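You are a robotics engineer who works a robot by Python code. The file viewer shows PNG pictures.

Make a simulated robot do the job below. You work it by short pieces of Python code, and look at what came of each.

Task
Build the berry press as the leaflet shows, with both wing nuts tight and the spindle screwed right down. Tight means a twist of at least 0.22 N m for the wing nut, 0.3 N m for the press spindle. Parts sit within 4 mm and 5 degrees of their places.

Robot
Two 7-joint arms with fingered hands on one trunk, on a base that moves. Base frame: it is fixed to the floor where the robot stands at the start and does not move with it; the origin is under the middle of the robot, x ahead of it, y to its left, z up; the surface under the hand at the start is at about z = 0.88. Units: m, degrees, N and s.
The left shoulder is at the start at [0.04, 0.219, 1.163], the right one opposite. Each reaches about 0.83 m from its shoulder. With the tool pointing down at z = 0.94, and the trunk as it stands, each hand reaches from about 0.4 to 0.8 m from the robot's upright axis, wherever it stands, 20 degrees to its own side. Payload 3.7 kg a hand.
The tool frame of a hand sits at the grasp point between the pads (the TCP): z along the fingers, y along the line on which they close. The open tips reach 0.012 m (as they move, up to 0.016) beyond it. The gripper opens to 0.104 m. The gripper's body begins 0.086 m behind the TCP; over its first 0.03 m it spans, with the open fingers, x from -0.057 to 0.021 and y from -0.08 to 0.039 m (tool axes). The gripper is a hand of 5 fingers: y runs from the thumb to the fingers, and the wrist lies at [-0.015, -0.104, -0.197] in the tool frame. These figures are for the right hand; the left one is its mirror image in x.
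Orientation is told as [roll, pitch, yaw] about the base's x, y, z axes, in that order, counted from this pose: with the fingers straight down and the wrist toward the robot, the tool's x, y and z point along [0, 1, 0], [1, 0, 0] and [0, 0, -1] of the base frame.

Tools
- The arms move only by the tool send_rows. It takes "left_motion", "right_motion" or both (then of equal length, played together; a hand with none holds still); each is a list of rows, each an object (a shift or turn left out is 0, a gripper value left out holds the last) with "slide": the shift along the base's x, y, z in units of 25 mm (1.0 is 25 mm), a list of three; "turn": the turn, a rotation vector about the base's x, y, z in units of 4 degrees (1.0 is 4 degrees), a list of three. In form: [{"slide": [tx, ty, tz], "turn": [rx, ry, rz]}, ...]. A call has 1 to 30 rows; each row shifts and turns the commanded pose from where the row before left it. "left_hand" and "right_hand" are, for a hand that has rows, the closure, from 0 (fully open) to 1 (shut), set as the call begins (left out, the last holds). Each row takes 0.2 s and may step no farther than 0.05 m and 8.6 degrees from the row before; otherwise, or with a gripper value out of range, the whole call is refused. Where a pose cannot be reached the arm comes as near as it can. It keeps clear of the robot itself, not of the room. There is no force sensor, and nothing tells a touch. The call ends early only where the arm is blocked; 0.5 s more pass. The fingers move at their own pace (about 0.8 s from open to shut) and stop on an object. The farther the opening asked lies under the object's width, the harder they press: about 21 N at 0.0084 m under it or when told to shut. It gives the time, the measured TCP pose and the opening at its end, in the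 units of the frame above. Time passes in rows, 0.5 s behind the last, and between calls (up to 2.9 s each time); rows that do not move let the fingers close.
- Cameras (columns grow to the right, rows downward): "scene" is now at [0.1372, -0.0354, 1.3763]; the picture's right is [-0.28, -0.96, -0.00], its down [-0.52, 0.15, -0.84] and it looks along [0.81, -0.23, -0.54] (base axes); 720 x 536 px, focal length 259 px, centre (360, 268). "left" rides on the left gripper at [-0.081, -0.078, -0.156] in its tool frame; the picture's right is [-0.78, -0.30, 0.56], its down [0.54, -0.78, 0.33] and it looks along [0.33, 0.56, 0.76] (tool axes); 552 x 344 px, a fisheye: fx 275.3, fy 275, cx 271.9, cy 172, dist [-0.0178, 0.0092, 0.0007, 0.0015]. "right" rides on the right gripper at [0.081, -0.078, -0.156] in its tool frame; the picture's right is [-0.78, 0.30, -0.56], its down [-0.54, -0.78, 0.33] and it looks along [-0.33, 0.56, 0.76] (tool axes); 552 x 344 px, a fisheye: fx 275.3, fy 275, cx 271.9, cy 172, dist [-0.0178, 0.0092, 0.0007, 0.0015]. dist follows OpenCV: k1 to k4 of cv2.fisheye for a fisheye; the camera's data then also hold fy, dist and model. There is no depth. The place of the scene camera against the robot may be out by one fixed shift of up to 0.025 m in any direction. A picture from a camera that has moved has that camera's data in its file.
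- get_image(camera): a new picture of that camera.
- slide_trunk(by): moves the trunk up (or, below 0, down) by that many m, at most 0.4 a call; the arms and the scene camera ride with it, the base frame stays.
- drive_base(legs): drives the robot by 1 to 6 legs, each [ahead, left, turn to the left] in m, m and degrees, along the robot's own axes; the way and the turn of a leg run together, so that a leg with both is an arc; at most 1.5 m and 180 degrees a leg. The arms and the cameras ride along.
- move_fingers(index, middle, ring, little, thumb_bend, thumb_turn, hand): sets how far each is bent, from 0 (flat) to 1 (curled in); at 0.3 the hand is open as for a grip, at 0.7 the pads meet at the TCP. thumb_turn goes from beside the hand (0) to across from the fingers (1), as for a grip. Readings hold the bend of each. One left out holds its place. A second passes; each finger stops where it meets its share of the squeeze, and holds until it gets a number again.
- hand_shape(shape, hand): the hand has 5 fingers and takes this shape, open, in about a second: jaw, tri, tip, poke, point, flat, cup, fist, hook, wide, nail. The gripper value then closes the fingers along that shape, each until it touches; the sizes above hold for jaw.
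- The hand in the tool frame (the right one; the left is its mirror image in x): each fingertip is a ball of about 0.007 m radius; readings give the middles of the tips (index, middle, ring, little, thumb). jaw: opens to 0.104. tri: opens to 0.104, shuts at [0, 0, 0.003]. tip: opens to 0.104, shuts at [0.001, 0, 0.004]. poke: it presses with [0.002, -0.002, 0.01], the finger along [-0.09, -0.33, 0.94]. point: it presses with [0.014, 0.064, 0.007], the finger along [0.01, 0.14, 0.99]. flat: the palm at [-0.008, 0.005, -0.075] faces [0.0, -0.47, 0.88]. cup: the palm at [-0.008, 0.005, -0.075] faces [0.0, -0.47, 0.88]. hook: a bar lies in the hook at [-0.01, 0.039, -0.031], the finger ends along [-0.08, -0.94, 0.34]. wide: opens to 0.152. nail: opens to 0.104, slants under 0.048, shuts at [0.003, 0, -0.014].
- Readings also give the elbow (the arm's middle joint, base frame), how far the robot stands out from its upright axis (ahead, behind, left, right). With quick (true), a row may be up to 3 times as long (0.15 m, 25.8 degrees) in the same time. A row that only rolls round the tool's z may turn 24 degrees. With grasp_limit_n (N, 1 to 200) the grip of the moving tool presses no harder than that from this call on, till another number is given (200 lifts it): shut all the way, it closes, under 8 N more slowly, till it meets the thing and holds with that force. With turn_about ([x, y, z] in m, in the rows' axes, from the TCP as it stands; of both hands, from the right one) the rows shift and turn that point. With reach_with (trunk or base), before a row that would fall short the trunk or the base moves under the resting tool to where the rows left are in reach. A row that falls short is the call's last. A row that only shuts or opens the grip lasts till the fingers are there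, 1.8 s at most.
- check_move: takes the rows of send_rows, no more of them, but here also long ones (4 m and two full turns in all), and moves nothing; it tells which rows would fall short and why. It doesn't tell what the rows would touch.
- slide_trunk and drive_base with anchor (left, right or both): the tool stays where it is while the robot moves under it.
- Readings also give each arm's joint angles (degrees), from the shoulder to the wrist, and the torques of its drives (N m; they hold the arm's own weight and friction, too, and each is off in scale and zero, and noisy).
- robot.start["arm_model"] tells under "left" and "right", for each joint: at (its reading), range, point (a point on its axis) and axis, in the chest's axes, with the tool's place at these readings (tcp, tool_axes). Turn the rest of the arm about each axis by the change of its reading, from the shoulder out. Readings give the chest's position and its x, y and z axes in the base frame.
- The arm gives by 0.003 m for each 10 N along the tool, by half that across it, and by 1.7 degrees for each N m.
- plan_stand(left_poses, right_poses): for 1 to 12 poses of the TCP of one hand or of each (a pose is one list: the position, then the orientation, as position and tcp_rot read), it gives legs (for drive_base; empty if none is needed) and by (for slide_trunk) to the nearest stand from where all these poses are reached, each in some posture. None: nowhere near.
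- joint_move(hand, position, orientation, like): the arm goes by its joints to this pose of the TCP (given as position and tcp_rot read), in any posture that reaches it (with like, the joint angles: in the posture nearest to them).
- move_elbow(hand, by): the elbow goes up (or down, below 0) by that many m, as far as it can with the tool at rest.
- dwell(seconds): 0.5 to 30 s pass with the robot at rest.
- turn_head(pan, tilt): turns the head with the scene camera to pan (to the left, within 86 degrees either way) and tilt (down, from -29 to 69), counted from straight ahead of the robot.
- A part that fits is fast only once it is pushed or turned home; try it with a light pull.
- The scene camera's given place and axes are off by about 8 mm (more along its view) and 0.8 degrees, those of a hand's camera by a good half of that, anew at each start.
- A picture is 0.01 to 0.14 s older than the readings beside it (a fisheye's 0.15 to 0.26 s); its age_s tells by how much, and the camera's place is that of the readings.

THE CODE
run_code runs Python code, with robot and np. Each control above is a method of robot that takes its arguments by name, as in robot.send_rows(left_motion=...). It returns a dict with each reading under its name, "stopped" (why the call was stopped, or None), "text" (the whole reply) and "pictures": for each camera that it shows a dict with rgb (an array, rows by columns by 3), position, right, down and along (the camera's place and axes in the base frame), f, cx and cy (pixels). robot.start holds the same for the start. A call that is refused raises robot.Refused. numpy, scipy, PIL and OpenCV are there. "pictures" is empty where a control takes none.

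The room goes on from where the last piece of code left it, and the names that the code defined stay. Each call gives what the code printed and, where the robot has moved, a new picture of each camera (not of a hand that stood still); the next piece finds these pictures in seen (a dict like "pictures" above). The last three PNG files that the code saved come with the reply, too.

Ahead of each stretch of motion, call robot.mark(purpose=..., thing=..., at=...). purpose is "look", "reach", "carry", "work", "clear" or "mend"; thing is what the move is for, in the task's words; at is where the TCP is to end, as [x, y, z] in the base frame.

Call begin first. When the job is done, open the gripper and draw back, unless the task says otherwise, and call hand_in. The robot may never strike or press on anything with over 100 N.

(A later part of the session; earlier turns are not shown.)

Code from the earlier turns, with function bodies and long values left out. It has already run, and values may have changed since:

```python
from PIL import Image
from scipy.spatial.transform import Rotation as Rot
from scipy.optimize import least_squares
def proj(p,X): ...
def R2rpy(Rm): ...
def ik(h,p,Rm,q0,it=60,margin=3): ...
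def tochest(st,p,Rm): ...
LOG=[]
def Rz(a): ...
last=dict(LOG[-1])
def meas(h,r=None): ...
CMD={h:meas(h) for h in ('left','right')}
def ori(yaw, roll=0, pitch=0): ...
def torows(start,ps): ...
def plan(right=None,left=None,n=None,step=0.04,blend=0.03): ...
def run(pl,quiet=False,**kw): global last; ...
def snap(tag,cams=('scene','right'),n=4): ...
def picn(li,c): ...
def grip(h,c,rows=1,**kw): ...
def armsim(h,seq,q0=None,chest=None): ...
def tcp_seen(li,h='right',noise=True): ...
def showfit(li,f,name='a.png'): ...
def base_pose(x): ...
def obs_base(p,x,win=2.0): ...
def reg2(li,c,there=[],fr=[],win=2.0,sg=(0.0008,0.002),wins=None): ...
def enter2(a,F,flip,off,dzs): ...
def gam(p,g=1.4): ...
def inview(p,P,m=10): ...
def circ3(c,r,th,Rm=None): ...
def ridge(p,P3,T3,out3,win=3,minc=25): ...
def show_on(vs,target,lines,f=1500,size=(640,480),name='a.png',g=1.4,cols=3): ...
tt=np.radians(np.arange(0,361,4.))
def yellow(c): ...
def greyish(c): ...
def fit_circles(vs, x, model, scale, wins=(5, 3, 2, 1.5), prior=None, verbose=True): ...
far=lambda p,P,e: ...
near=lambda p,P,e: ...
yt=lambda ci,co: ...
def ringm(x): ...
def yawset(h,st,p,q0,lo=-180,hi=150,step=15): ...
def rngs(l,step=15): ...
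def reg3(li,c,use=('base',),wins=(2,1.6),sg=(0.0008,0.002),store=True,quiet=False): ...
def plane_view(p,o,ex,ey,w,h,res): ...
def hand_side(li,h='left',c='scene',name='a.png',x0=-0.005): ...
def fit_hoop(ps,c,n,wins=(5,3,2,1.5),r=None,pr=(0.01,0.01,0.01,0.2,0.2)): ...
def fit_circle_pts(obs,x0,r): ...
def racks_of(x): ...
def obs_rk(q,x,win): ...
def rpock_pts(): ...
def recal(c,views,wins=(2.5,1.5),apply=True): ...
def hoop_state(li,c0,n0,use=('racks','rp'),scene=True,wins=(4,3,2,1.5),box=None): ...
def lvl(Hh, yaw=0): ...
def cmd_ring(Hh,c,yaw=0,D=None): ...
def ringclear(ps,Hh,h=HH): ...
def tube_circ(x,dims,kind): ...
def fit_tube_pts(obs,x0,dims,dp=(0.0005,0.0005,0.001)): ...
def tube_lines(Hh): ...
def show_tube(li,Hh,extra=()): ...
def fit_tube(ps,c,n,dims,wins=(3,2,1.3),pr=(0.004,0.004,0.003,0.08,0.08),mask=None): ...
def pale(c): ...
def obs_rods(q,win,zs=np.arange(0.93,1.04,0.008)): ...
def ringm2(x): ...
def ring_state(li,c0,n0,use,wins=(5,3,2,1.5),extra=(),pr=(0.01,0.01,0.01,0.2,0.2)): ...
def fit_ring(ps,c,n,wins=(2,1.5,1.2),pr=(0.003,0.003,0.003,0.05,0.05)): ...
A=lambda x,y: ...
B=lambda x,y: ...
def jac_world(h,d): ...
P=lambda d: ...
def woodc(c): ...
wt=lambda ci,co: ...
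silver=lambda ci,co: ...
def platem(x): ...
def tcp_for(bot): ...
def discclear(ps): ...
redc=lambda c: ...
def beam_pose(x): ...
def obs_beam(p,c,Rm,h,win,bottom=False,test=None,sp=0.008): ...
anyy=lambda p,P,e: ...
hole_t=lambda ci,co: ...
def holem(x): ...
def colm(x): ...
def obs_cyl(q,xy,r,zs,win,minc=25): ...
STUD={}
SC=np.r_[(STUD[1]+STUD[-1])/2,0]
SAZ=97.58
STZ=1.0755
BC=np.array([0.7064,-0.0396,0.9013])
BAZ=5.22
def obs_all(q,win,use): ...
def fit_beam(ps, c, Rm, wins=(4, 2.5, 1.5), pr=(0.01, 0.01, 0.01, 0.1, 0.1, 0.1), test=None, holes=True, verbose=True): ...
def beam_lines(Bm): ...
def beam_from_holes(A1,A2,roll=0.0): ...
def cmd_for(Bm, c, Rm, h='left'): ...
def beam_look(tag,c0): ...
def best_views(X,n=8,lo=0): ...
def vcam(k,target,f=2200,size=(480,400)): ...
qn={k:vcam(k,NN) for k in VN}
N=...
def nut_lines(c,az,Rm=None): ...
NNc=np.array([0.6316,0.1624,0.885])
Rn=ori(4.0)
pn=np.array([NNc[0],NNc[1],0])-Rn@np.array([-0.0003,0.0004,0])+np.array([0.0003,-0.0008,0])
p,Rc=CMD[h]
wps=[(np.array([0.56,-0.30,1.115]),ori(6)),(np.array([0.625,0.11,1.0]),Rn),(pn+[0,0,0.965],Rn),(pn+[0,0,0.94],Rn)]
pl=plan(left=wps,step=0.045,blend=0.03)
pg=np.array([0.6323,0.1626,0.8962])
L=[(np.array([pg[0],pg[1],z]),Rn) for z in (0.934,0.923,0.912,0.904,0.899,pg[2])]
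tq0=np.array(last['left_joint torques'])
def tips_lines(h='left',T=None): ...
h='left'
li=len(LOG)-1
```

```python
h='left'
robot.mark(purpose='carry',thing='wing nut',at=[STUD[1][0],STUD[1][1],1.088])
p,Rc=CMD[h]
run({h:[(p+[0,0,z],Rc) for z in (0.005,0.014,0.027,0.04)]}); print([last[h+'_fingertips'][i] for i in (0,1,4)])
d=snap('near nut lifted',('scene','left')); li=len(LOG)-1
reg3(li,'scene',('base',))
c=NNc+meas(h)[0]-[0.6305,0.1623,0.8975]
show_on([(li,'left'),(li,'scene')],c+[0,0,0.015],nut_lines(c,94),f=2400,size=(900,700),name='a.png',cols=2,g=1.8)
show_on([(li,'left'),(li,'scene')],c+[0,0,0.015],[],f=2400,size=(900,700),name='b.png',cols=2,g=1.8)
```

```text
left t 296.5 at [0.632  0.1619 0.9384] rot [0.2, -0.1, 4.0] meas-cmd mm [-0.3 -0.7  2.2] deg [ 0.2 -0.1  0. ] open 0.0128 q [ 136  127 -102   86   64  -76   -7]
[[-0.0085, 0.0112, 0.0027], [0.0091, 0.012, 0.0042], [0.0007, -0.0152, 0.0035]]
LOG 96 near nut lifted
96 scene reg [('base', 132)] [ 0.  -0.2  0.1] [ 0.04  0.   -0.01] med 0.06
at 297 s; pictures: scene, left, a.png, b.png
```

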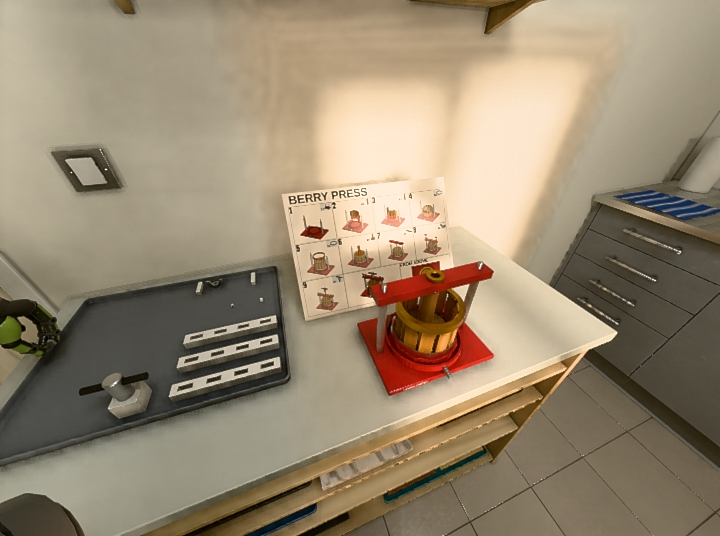

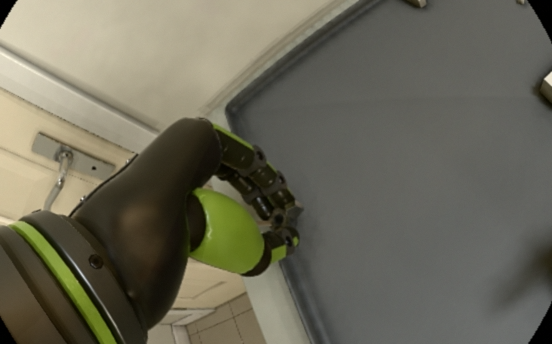

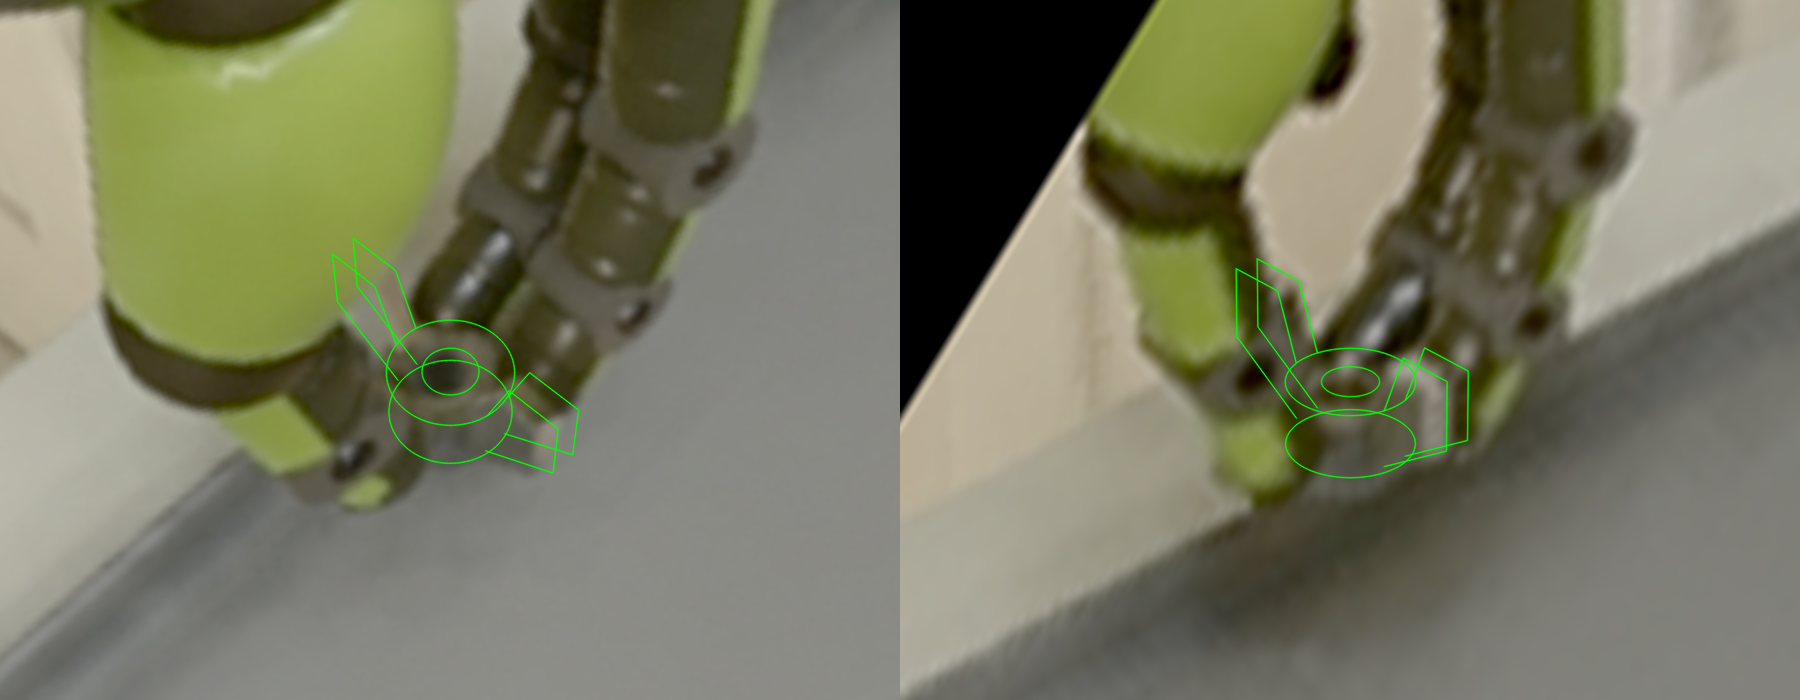

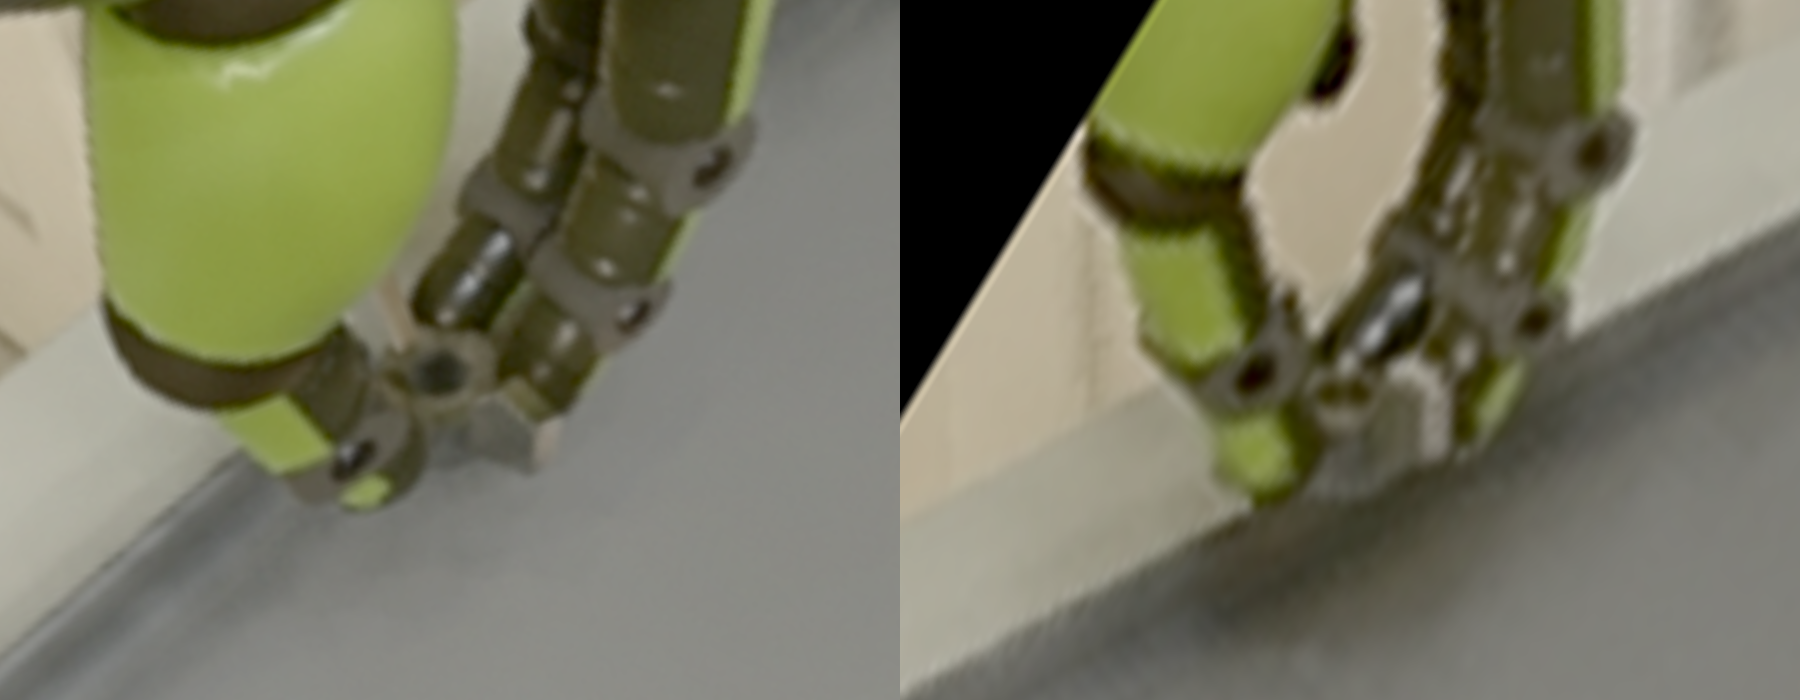

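```python
li=96
Tn=c+[0,0,0.012]
qa=vcam((li,'left'),Tn,5000,(950,800)); qb=vcam((li,'scene'),Tn,5000,(950,800))
def enh(im,lo=None,hi=None):
    g=im.astype(float); lo=np.percentile(g,1) if lo is None else lo; hi=np.percentile(g,97) if hi is None else hi
    return (255*np.clip((g-lo)/(hi-lo),0,1)**0.75).astype(np.uint8)
Image.fromarray(np.hstack([enh(qa['rgb'],10,130),enh(qb['rgb'],10,150)])).save('a.png')
T2=NNc+[0,0,0.012]
Image.fromarray(np.hstack([enh(vcam((94,'left'),T2,5000,(950,800))['rgb'],10,130),enh(vcam((93,'left'),T2,5000,(950,800))['rgb'],10,150)])).save('b.png')
```

```text
at 297 s; pictures: a.png, b.png
```

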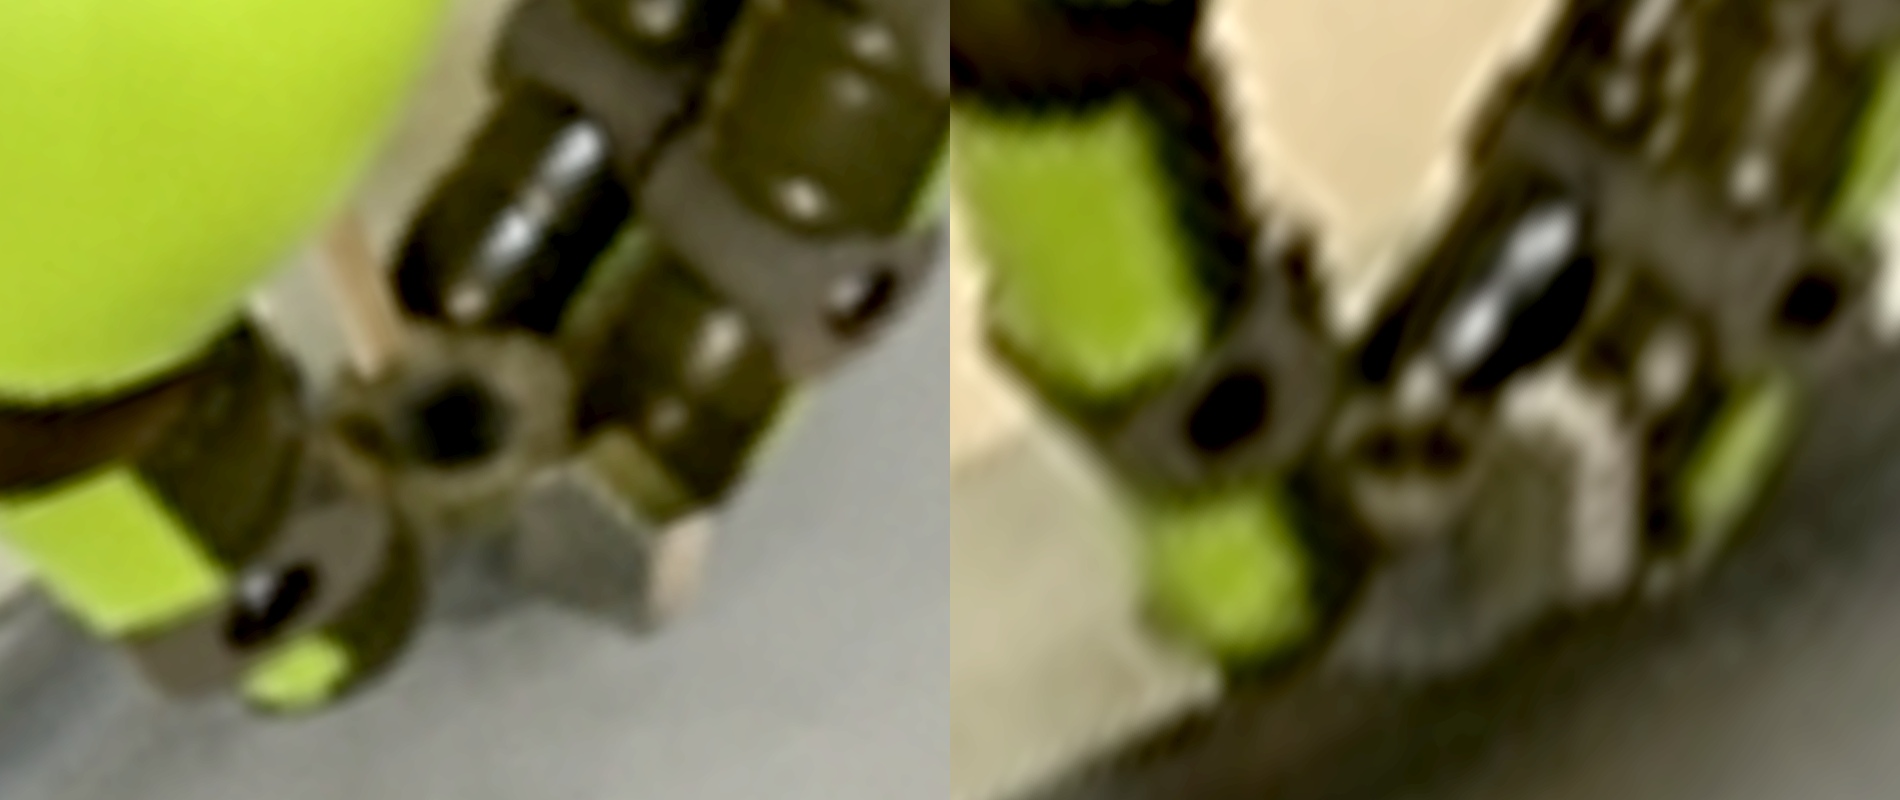

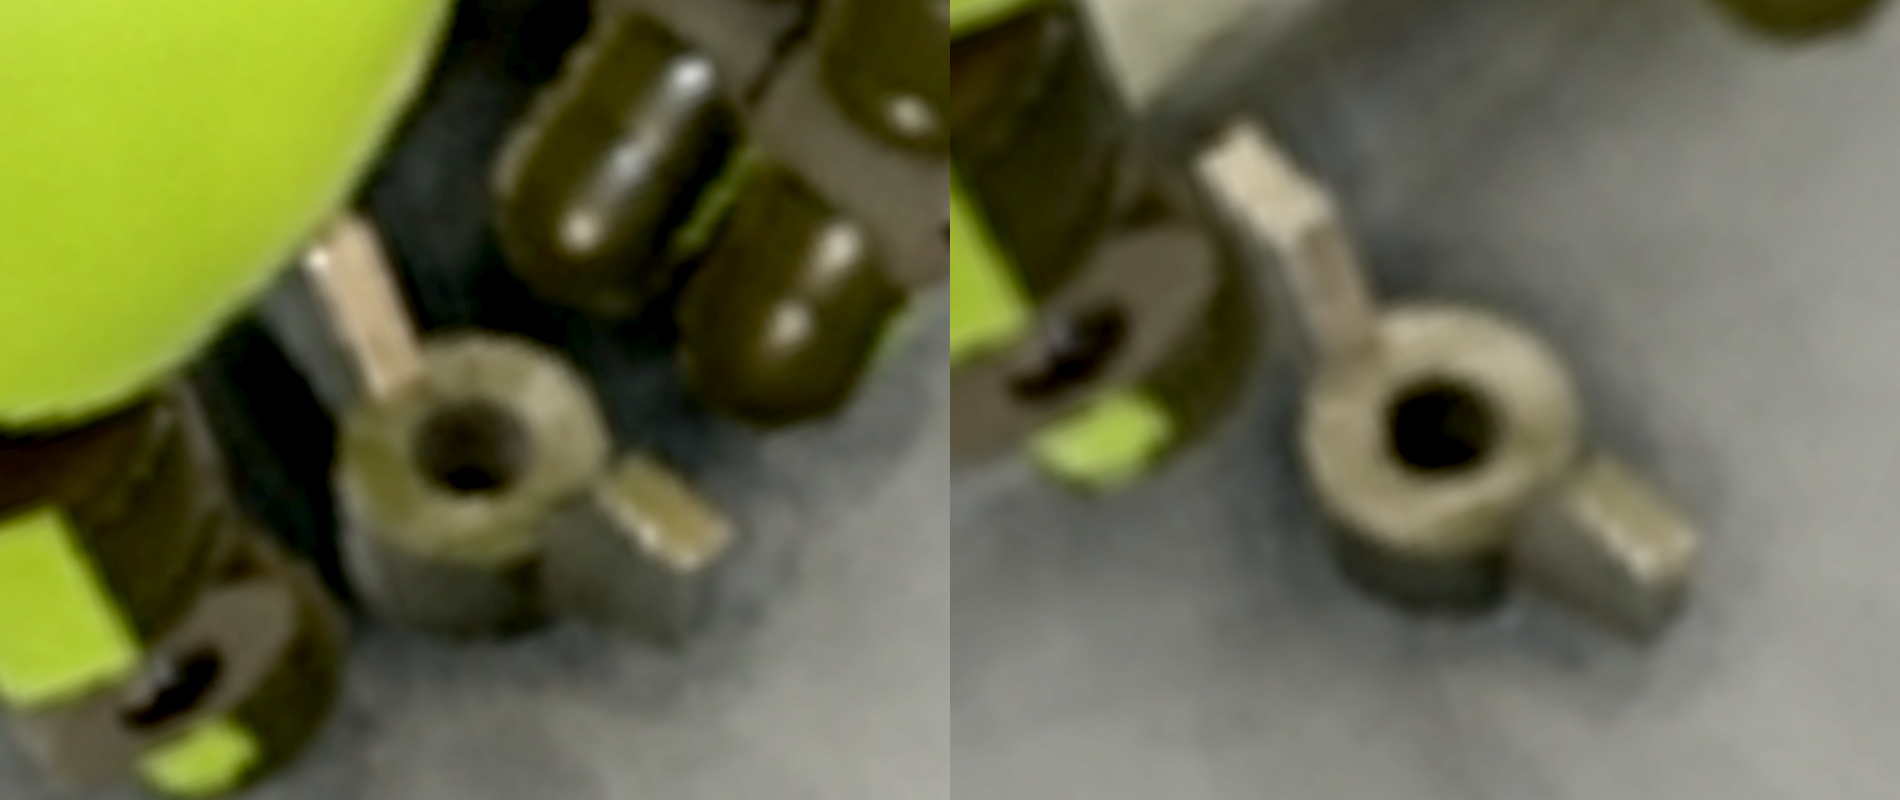

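```python
q94=vcam((94,'left'),T2,5000,(950,800)); q93=vcam((93,'left'),T2,5000,(950,800))
def npts(s):
    hz,ri,ro,zt,zb,rr,t=s
    d={'hole':(0,0,hz),'holeb':(0,0,0)}
    for nm,sg in (('m',-1),('p',1)):
        for sd,y in (('+',t),('-',-t),('0',0)):
            d['in'+nm+sd]=(sg*ri,y,zt); d['out'+nm+sd]=(sg*ro,y,zt); d['bot'+nm+sd]=(sg*ro,y,zb); d['root'+nm+sd]=(sg*rr,y,hz); d['mid'+nm+sd]=(sg*(ri+ro)/2,y,zt)
    return {k:np.array(v) for k,v in d.items()}
o94={'hole':(468,447),'inm+':(603,490),'inm-':(637,457),'outm+':(688,567),'outm-':(732,535),'botm+':(675,645),'rootp+':(383,398),'rootp-':(422,372),'inp+':(318,255)}
o93={'hole':(492,424),'inm+':(617,492),'inm-':(655,458),'outm+':(703,580),'outm-':(750,545),'botm+':(695,640),'rootp+':(380,385),'rootp-':(425,352),'inp+':(335,243),'inp-':(385,212),'outp+':(247,162),'outp-':(297,122)}
oth=[(qn[v],{nm:N_[v] for nm,N_ in (('hole',N['h']),('midp0',N['l']),('midm0',N['r'])) if v in N_}) for v in ((29,'right'),(57,'right'),(2,'left'),(87,'scene'))]
def rs(x):
    s=x[:7]; P_=npts(s); Rm=Rz(x[7]); out=[]
    for i,(q,o,sc) in enumerate([(q94,o94,15.),(q93,o93,15.)]+[(a,b,6.67) for a,b in oth]):
        e=np.array([proj(q,NNc+Rm@P_[k])[0]-o[k] for k in o])/sc; e-=e.mean(0); out.append(e.ravel())
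    return np.concatenate(out+[[(s[0]-0.010)*1000]])
s_=least_squares(rs,[0.010,0.0125,0.021,0.020,0.009,0.0075,0.002,94],x_scale=[.001]*7+[1]); print(np.round(s_.x,4),np.round(np.std(s_.fun),2)); NS=s_.x[:7]; NP=npts(NS)
def fit_nut(obs,c,Rm,free=True,pr=(0.005,0.3)):
    # obs: [(cam,{name:uv},px per mm)], c: centre of the underside
    def pose(x): R_=Rot.from_rotvec(x[3:6]).as_matrix()@Rm; return c+Rm@NP['hole']+x[:3]-R_@NP['hole'],R_
    def rs(x):
        cc,R_=pose(x); out=[]
        for i,(q,o,sc) in enumerate(obs):
            e=np.array([proj(q,cc+R_@NP[k])[0]-o[k] for k in o])/sc
            if free and i>0: m=e.mean(0); e=e-m*0.7
            out.append(e.ravel()/0.3)
        return np.concatenate(out+[x[:3]/pr[0],x[3:6]/pr[1]])
    s=least_squares(rs,np.zeros(6),x_scale=[.001]*3+[.01]*3); cc,R_=pose(s.x); cov=np.linalg.inv(s.jac.T@s.jac)
    print('nut underside',np.round(cc,4),'hole top',np.round(cc+R_@NP['hole'],4),'axis lean xy deg',np.round(np.degrees(R_[:2,2]),1),'az',round(float(np.degrees(np.arctan2(R_[1,0],R_[0,0]))),1),'rms mm',round(float(np.std(s.fun[:-6])*0.3),2),'sd deg',np.round(np.degrees(np.sqrt(np.diag(cov)[3:])),1))
    return dict(c=cc,R=R_)
o96={'hole':(447,422),'inm+':(575,462),'inm-':(620,432),'outm+':(655,530),'outm-':(712,510),'botm+':(650,628),'botm-':(697,603),'rootp+':(368,375)}
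s96={'hole':(462,447),'inm0':(570,392),'outm0':(648,428),'botm0':(652,592)}
Nt=fit_nut([(qa,o96,15.),(qb,s96,15.)],c,Rz(94))
Nt1=fit_nut([(qa,o96,15.)],c,Rz(94))
```

```text
[ 0.01    0.0128  0.021   0.0211  0.0124  0.0075  0.0019 91.9223] 0.3
nut underside [0.6325 0.1638 0.9229] hole top [0.6332 0.1639 0.9328] axis lean xy deg [4.4 0.2] az 87.2 rms mm 0.66 sd deg [0.6 1.2 0.7]
nut underside [0.63   0.1613 0.9271] hole top [0.631  0.1616 0.937 ] axis lean xy deg [5.8 1.9] az 86.9 rms mm 0.35 sd deg [0.9 1.4 0.9]
at 297 s; pictures: none, as the robot has not moved
```

```python
h='left'
pm,Rm_=meas(h)
NT=dict(c=Rm_.T@(Nt1['c']-pm),R=Rm_.T@Nt1['R']); 
ax=np.array([np.sin(np.radians(5)),np.sin(np.radians(1.0)),1.]); ax/=np.linalg.norm(ax)
xx=Rz(87)[:,0]; xx=xx-ax*(xx@ax); xx/=np.linalg.norm(xx); NT['R']=Rm_.T@np.c_[xx,np.cross(ax,xx),ax]
print(NT)
def tcp_for(c,az,NT=None):
    NT=NT or globals()['NT']; Rt=Rz(az)@NT['R'].T; return np.array(c)-Rt@NT['c'],Rt
def longrows(ps,h='left'): return torows(CMD[h],ps)
S1=np.r_[STUD[1],STZ]
for y0 in (70,50):
    seq=[(np.array([0.60,0.0,1.06]),ori(15)),(np.array([0.53,-0.35,1.12]),ori(y0*0.8)),tcp_for(S1+[0,0,0.02],y0+83),tcp_for(S1,y0+83)]+[tcp_for(S1-[0,0,0.003],y0+83-a) for a in range(15,301,15)]
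    r=robot.check_move(left_motion=longrows(seq)); print(y0,[l for l in r['text'].split('\n') if l.split(':')[0] not in r][:4])
```

```text
{'c': array([-0.0005, -0.0021,  0.0113]), 'R': array([[ 0.9925,  0.1217,  0.0148],
       [ 0.1199, -0.9887,  0.0896],
       [ 0.0255, -0.0871, -0.9959]])}
70 []
50 []
at 297 s; pictures: scene
```

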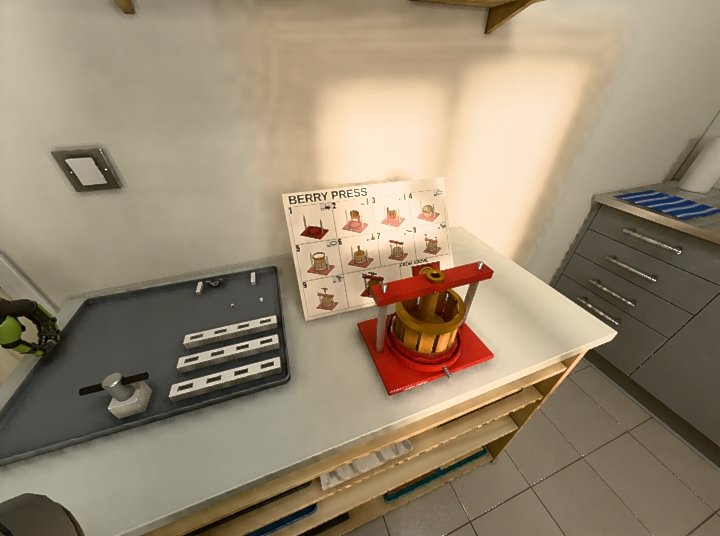

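```python
def chk(seq,h='left'):
    r=robot.check_move(**{h+'_motion':torows(CMD[h],seq)}); t=r['text']
    i=t.find('clock'); return [l for l in t.split('\n') if 'row' in l or 'reach' in l]
for y0 in (70,50):
    seq=[(np.array([0.60,0.0,1.06]),ori(15)),(np.array([0.53,-0.35,1.12]),ori(y0*0.8)),tcp_for(S1+[0,0,0.02],y0+83),tcp_for(S1,y0+83)]+[tcp_for(S1-[0,0,0.003],y0+83-a) for a in range(15,301,15)]
    print(y0,chk(seq))
```

```text
70 ['left hand would fall short: row 3, 4, 5, 6, 7, 8, 9, 20, 21, 22, 23, 24 (row 3: joint 2, 6 at its end (1 is at the shoulder); short by 0.113 m and 12.0 degrees; the last pose is in reach with the trunk moved by 0.05 m; with reach_with the robot looks for a place from which the rows are in reach)']
50 ['left hand would fall short: row 3, 4, 5, 6, 7, 8, 19, 20, 21, 22, 23, 24 (row 3: joint 2, 6 at its end (1 is at the shoulder); short by 0.089 m and 8.0 degrees; another posture of the arm reaches the last pose; with reach_with the robot looks for a place from which the rows are in reach)']
at 297 s; pictures: scene
```

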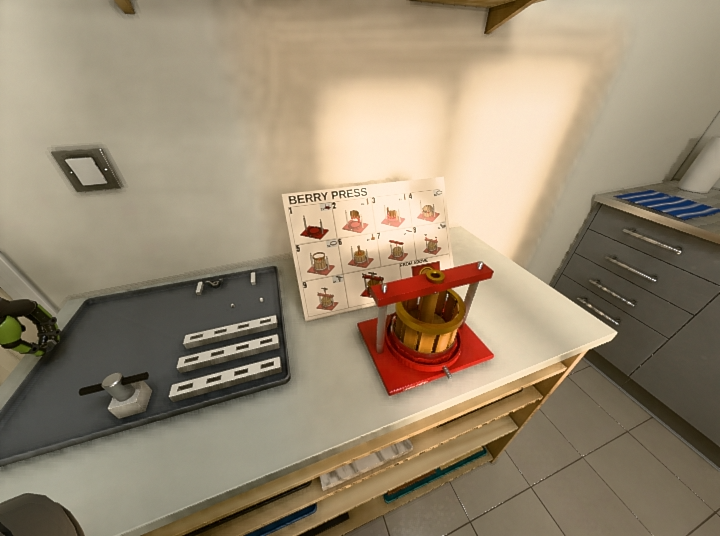

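```python
q_now=np.array(last['left_joint angles'],float)
def yrange(st,p,q0,pitch=0,h='left',y0=-50,step=10):
    def sol(yw,q):
        pc,Rc=tochest(st,p,ori(yw,0,pitch)); return ik(h,pc,Rc,q,it=40,margin=3)
    q,e=sol(y0,q0)
    if e>0.002: return None
    out=[]
    for sg in (-1,1):
        qq=q.copy(); yw=y0
        while abs(yw-y0)<300:
            q2,e=sol(yw+sg*step,qq)
            if e>0.002 or np.abs(q2-qq).max()>35: break
            qq=q2; yw+=sg*step
        out.append(yw)
    return out
cp=last['chest position']; q0=np.array([110,25,-100,70,90,-95,50.])
import time; t0=time.time()
for dx,dy,dh,dz in ((0,0,0,0),(0,0,0,0.07),(0,0,-15,0.07),(0,0,-30,0.07),(-0.02,-0.15,0,0.07),(-0.02,-0.3,10,0.07),(-0.1,-0.15,0,0.07)):
    st=(cp[0]+dx,cp[1]+dy,-33.8+dh,cp[2]+dz)
    print((dx,dy,dh,dz),'rod1',yrange(st,np.r_[STUD[1],1.088],q0),yrange(st,np.r_[STUD[1],1.088],q0,-5),'rod2',yrange(st,np.r_[STUD[-1],1.088],q0),'mid',yrange(st,np.r_[SC[:2],1.13],q0),round(time.time()-t0,1))
```

```text
(0, 0, 0, 0) rod1 [-180, 90] [-180, 80] rod2 [-130, 30] mid [-160, 50] 3.6
(0, 0, 0, 0.07) rod1 [-200, 80] [-190, 80] rod2 [-140, 30] mid [-170, 60] 7.3
(0, 0, -15, 0.07) rod1 [-220, 60] [-200, 60] rod2 [-170, 50] mid [-190, 80] 11.2
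(0, 0, -30, 0.07) rod1 None None rod2 [-190, 70] mid [-200, 60] 13.3
(-0.02, -0.15, 0, 0.07) rod1 [-200, 70] [-190, -40] rod2 [-180, 80] mid [-180, 90] 16.9
(-0.02, -0.3, 10, 0.07) rod1 [-170, 90] [-160, -20] rod2 [-180, 90] mid [-170, 100] 20.6
(-0.1, -0.15, 0, 0.07) rod1 [-170, 90] [-160, 100] rod2 [-150, 70] mid [-160, 80] 24.3
at 297 s; pictures: none, as the robot has not moved
```

```python
for y0 in (20,5,-10,-25):
    az0=y0+83
    wps=[(np.array([0.62,0.10,1.02]),ori(4)),(np.array([0.55,-0.28,1.115]),tcp_for(S1,az0)[1]),tcp_for(S1+[0,0,0.025],az0),tcp_for(S1+[0,0,0.004],az0)]
    pl=plan(left=wps,step=0.045)
    seq=pl['left']; n0=len(seq); seq=seq+[tcp_for(S1-[0,0,0.003],az0-a) for a in np.arange(1,31-n0)*20]
    print(y0,n0,chk(seq))
```

```text
20 19 ['every row is in reach']
5 19 ['every row is in reach']
-10 19 ['every row is in reach']
-25 19 ['left hand would fall short: row 30 (row 30: joint 3, 6, 7 at its end (1 is at the shoulder); short by 0.001 m and 10.0 degrees; another posture of the arm reaches the last pose; with reach_with the robot looks for a place from which the rows are in reach)']
at 297 s; pictures: scene
```

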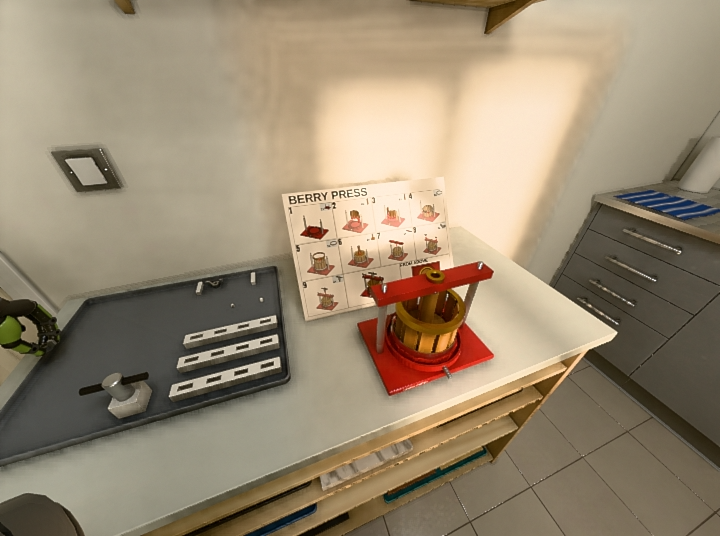

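```python
for y0 in (35,50,65):
    az0=y0+83
    wps=[(np.array([0.62,0.10,1.02]),ori(4)),(np.array([0.55,-0.28,1.115]),tcp_for(S1,az0)[1]),tcp_for(S1+[0,0,0.025],az0),tcp_for(S1+[0,0,0.004],az0)]
    pl=plan(left=wps,step=0.045)
    seq=pl['left']; n0=len(seq); seq=seq+[tcp_for(S1-[0,0,0.003],az0-a) for a in np.arange(1,31-n0)*22]
    print(y0,n0,chk(seq), np.round(R2rpy(seq[n0-1][1]),1),np.round(R2rpy(seq[-1][1]),1))
    o=armsim('left',seq); print([np.round(o[i][0]).astype(int).tolist() for i in (n0-1,n0+3,n0+7,-1)])
```

```text
35 19 ['left hand would fall short: row 16, 17, 18, 19, 20, 21, 29, 30 (row 16: joint 2, 6 at its end (1 is at the shoulder); short by 0.026 m and 0.0 degrees; another posture of the arm reaches the last pose; with reach_with the robot looks for a place from which the rows are in reach)'] [ 0.8 -5.1 34.9] [  0.8  -5.1 152.9]
[[125, 17, -112, 100, 96, -110, 139], [124, 50, -107, 123, 77, -62, 59], [105, 44, -93, 85, 138, -80, -66], [109, 18, -107, 58, 144, -115, -127]]
50 19 ['left hand would fall short: row 15, 16, 17, 18, 19, 20, 21, 22, 29, 30 (row 15: joint 2, 6 at its end (1 is at the shoulder); short by 0.013 m and 0.0 degrees; another posture of the arm reaches the last pose; with reach_with the robot looks for a place from which the rows are in reach)'] [ 0.8 -5.1 49.9] [  0.8  -5.1 167.9]
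[[127, 12, -118, 92, 107, -111, 147], [130, 44, -113, 124, 74, -69, 79], [110, 49, -99, 94, 136, -67, -53], [103, 24, -94, 61, 140, -115, -109]]
65 19 ['left hand would fall short: row 15, 16, 17, 18, 19, 20, 21, 22, 30 (row 15: joint 2, 6 at its end (1 is at the shoulder); short by 0.043 m and 0.0 degrees; another posture of the arm reaches the last pose; with reach_with the robot looks for a place from which the rows are in reach)'] [ 0.8 -5.1 64.9] [   0.8   -5.1 -177.1]
[[127, 8, -123, 83, 116, -113, 155], [133, 36, -117, 123, 77, -76, 96], [116, 52, -105, 102, 129, -56, -36], [104, 29, -95, 67, 143, -105, -98]]
at 297 s; pictures: scene
```

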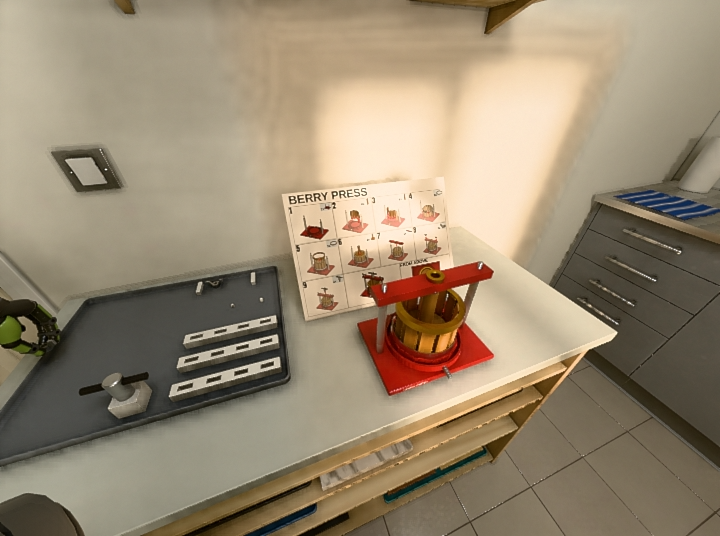

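```python
print(BC,BAZ)
reg3(92,'left',('base','rods'),wins=(4,3,2,1.5)); reg3(92,'scene',('base',))
Bs=fit_beam([picn(92,'left'),picn(93,'scene'),picn(96,'scene')],np.array([SC[0],SC[1],1.0612]),Rz(SAZ),wins=(3,2,1.5),holes=False,pr=(0.01,0.01,0.01,0.01,0.01,0.1))
stl2=[circ3(np.r_[STUD[k][:2],z],0.0039,tt)[0] for k in (1,-1) for z in (STZ,Bs['c'][2])]
show_on([(92,'left'),(93,'scene')],Bs['c'],beam_lines(Bs)+stl2,f=1150,size=(950,700),cols=2)
```

```text
[ 0.7064 -0.0396  0.9013] 5.22
92 left reg [('base', 80), ('rod', 1)] [1.1 0.2 0.4] [ 0.01  0.13 -0.06] med 0.19
92 scene reg [('base', 131)] [ 0.  -0.2  0. ] [ 0.04 -0.   -0.01] med 0.05
beam top centre [ 0.5232 -0.584   1.0617] azimuth 97.63 slope 0.19 roll -0.73 n [88, 134, 135] med 0.36
at 297 s; pictures: a.png
```

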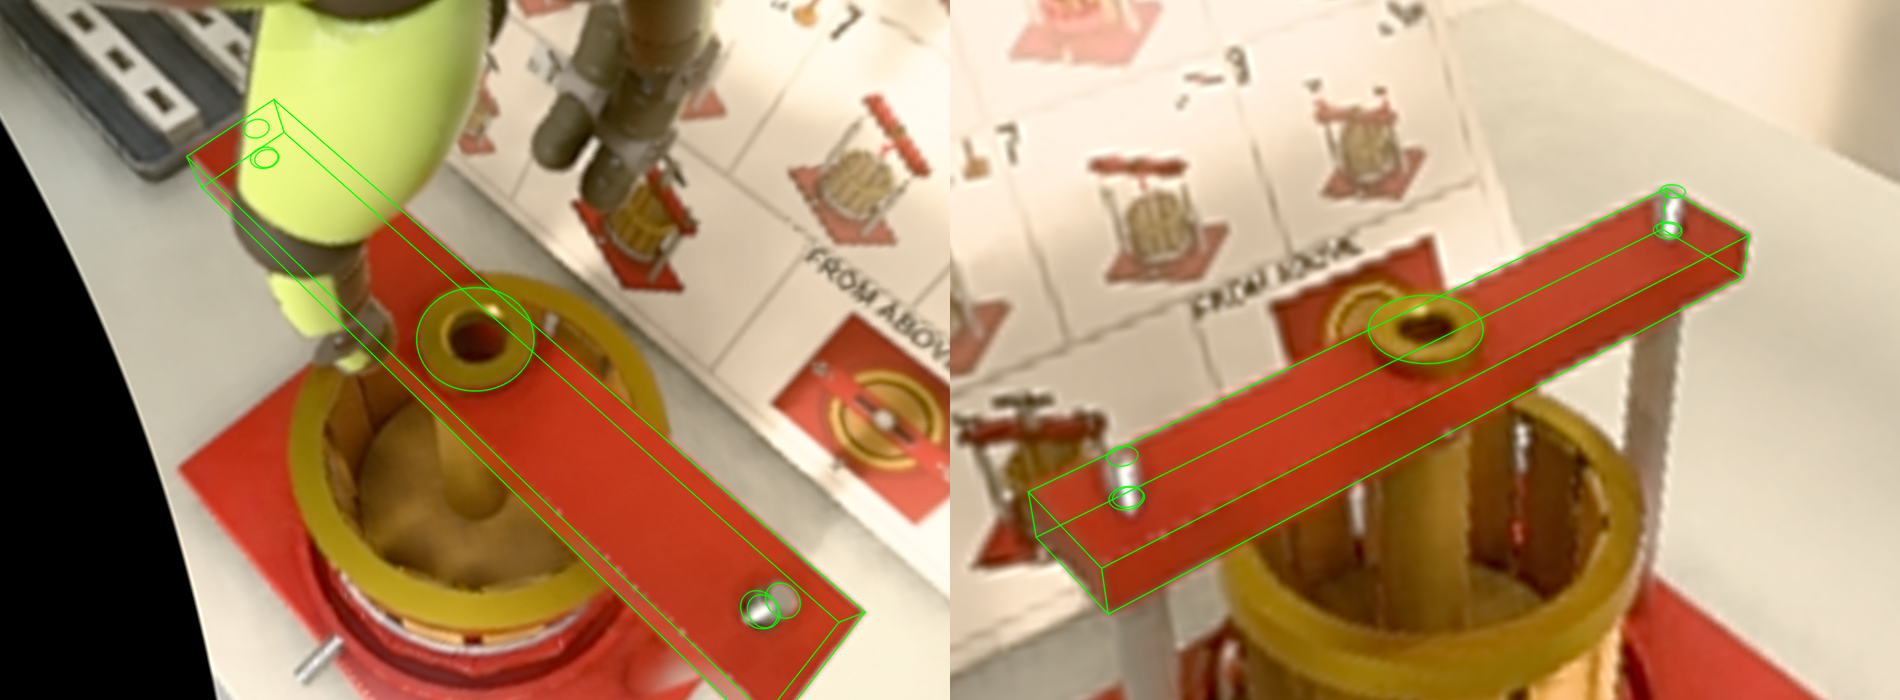

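```python
BC=np.array([0.5232,-0.5841,1.0615]); BAZ=97.62
h='left'; az0=10+83; BIAS=np.array([-0.0015,0.0,0.0012])
def cmd_nut(c,az): 
    p,R_=tcp_for(c,az); return p-BIAS,R_
wps=[(np.array([0.62,0.10,1.02]),ori(4)),(np.array([0.55,-0.28,1.115]),tcp_for(S1,az0)[1]),cmd_nut(S1+[0,0,0.028],az0)]
pl=plan(left=wps,step=0.04)
L=pl[h]+[cmd_nut(S1+[0,0,z],az0) for z in (0.018,0.010,0.006)]
print(len(L),chk(L))
run({h:L}); print([last[h+'_fingertips'][i] for i in (0,1,4)])
def look(tag,use=('base','rods','beam')):
    d=snap(tag,('scene','left')); li=len(LOG)-1
    for c,u_,w in (('left',use,(4,3,2,1.5)),('scene',('base',),(2,1.6))):
        try: reg3(li,c,u_,wins=w)
        except Exception as e: print(c,e)
    Ts=tcp_seen(li,'left'); print('seen',np.round(Ts[0],4),'seen-cmd',np.round((Ts[0]-CMD['left'][0])*1000,1),np.round(R2rpy(Ts[1]),1))
    return li,Ts
li,Ts=look('nut1 hover')
def nut_lines(c,az,Rm=None):
    Rm=Rz(az) if Rm is None else Rm; c=np.array(c,float)
    L=[circ3(c+Rm@[0,0,z],r,tt,Rm)[0] for z,r in ((0,0.009),(0.010,0.009),(0.010,0.0036))]
    for s in (1,-1):
        for y in (0.002,-0.002):
            L.append(c+np.array([[s*0.0075,y,0.010],[s*0.0128,y,0.021],[s*0.021,y,0.021],[s*0.021,y,0.0124],[s*0.0088,y,0.002]])@Rm.T)
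    return L
cN=Ts[0]+Ts[1]@NT['c']; RN=Ts[1]@NT['R']; print(cN)
show_on([(li,'left'),(li,'scene')],cN+[0,0,0.008],nut_lines(cN,0,RN)+stl2,f=4000,size=(950,800),name='a.png',cols=2,g=1.5)
show_on([(li,'left'),(li,'scene')],cN+[0,0,0.008],[],f=4000,size=(950,800),name='b.png',cols=2,g=1.5)
```

```text
23 ['every row is in reach']
left t 302.2 at [ 0.5126 -0.4857  1.0937] rot [1.0, -5.3, 9.8] meas-cmd mm [-0.3 -0.6  1.9] deg [ 0.2 -0.1 -0.1] open 0.012 q [ 128   26 -109  113   86 -101  121]
[[-0.0094, 0.011, 0.0045], [0.0089, 0.0123, 0.0024], [0.0007, -0.0152, 0.0035]]
LOG 97 nut1 hover
97 left reg [('base', 77), ('rod', 9), ('rod', 1), ('rod', 11), ('beam', 49)] [ 0.   0.8 -0.5] [-0.05  0.   -0.07] med 0.14
97 scene reg [('base', 120)] [ 0.1 -0.2  0. ] [ 0.04  0.   -0.01] med 0.06
seen [ 0.5109 -0.4854  1.0944] seen-cmd [-2.  -0.3  2.7] [ 0.9 -5.2  9.8]
[ 0.5099 -0.4859  1.083 ]
at 302 s; pictures: scene, left, a.png, b.png
```

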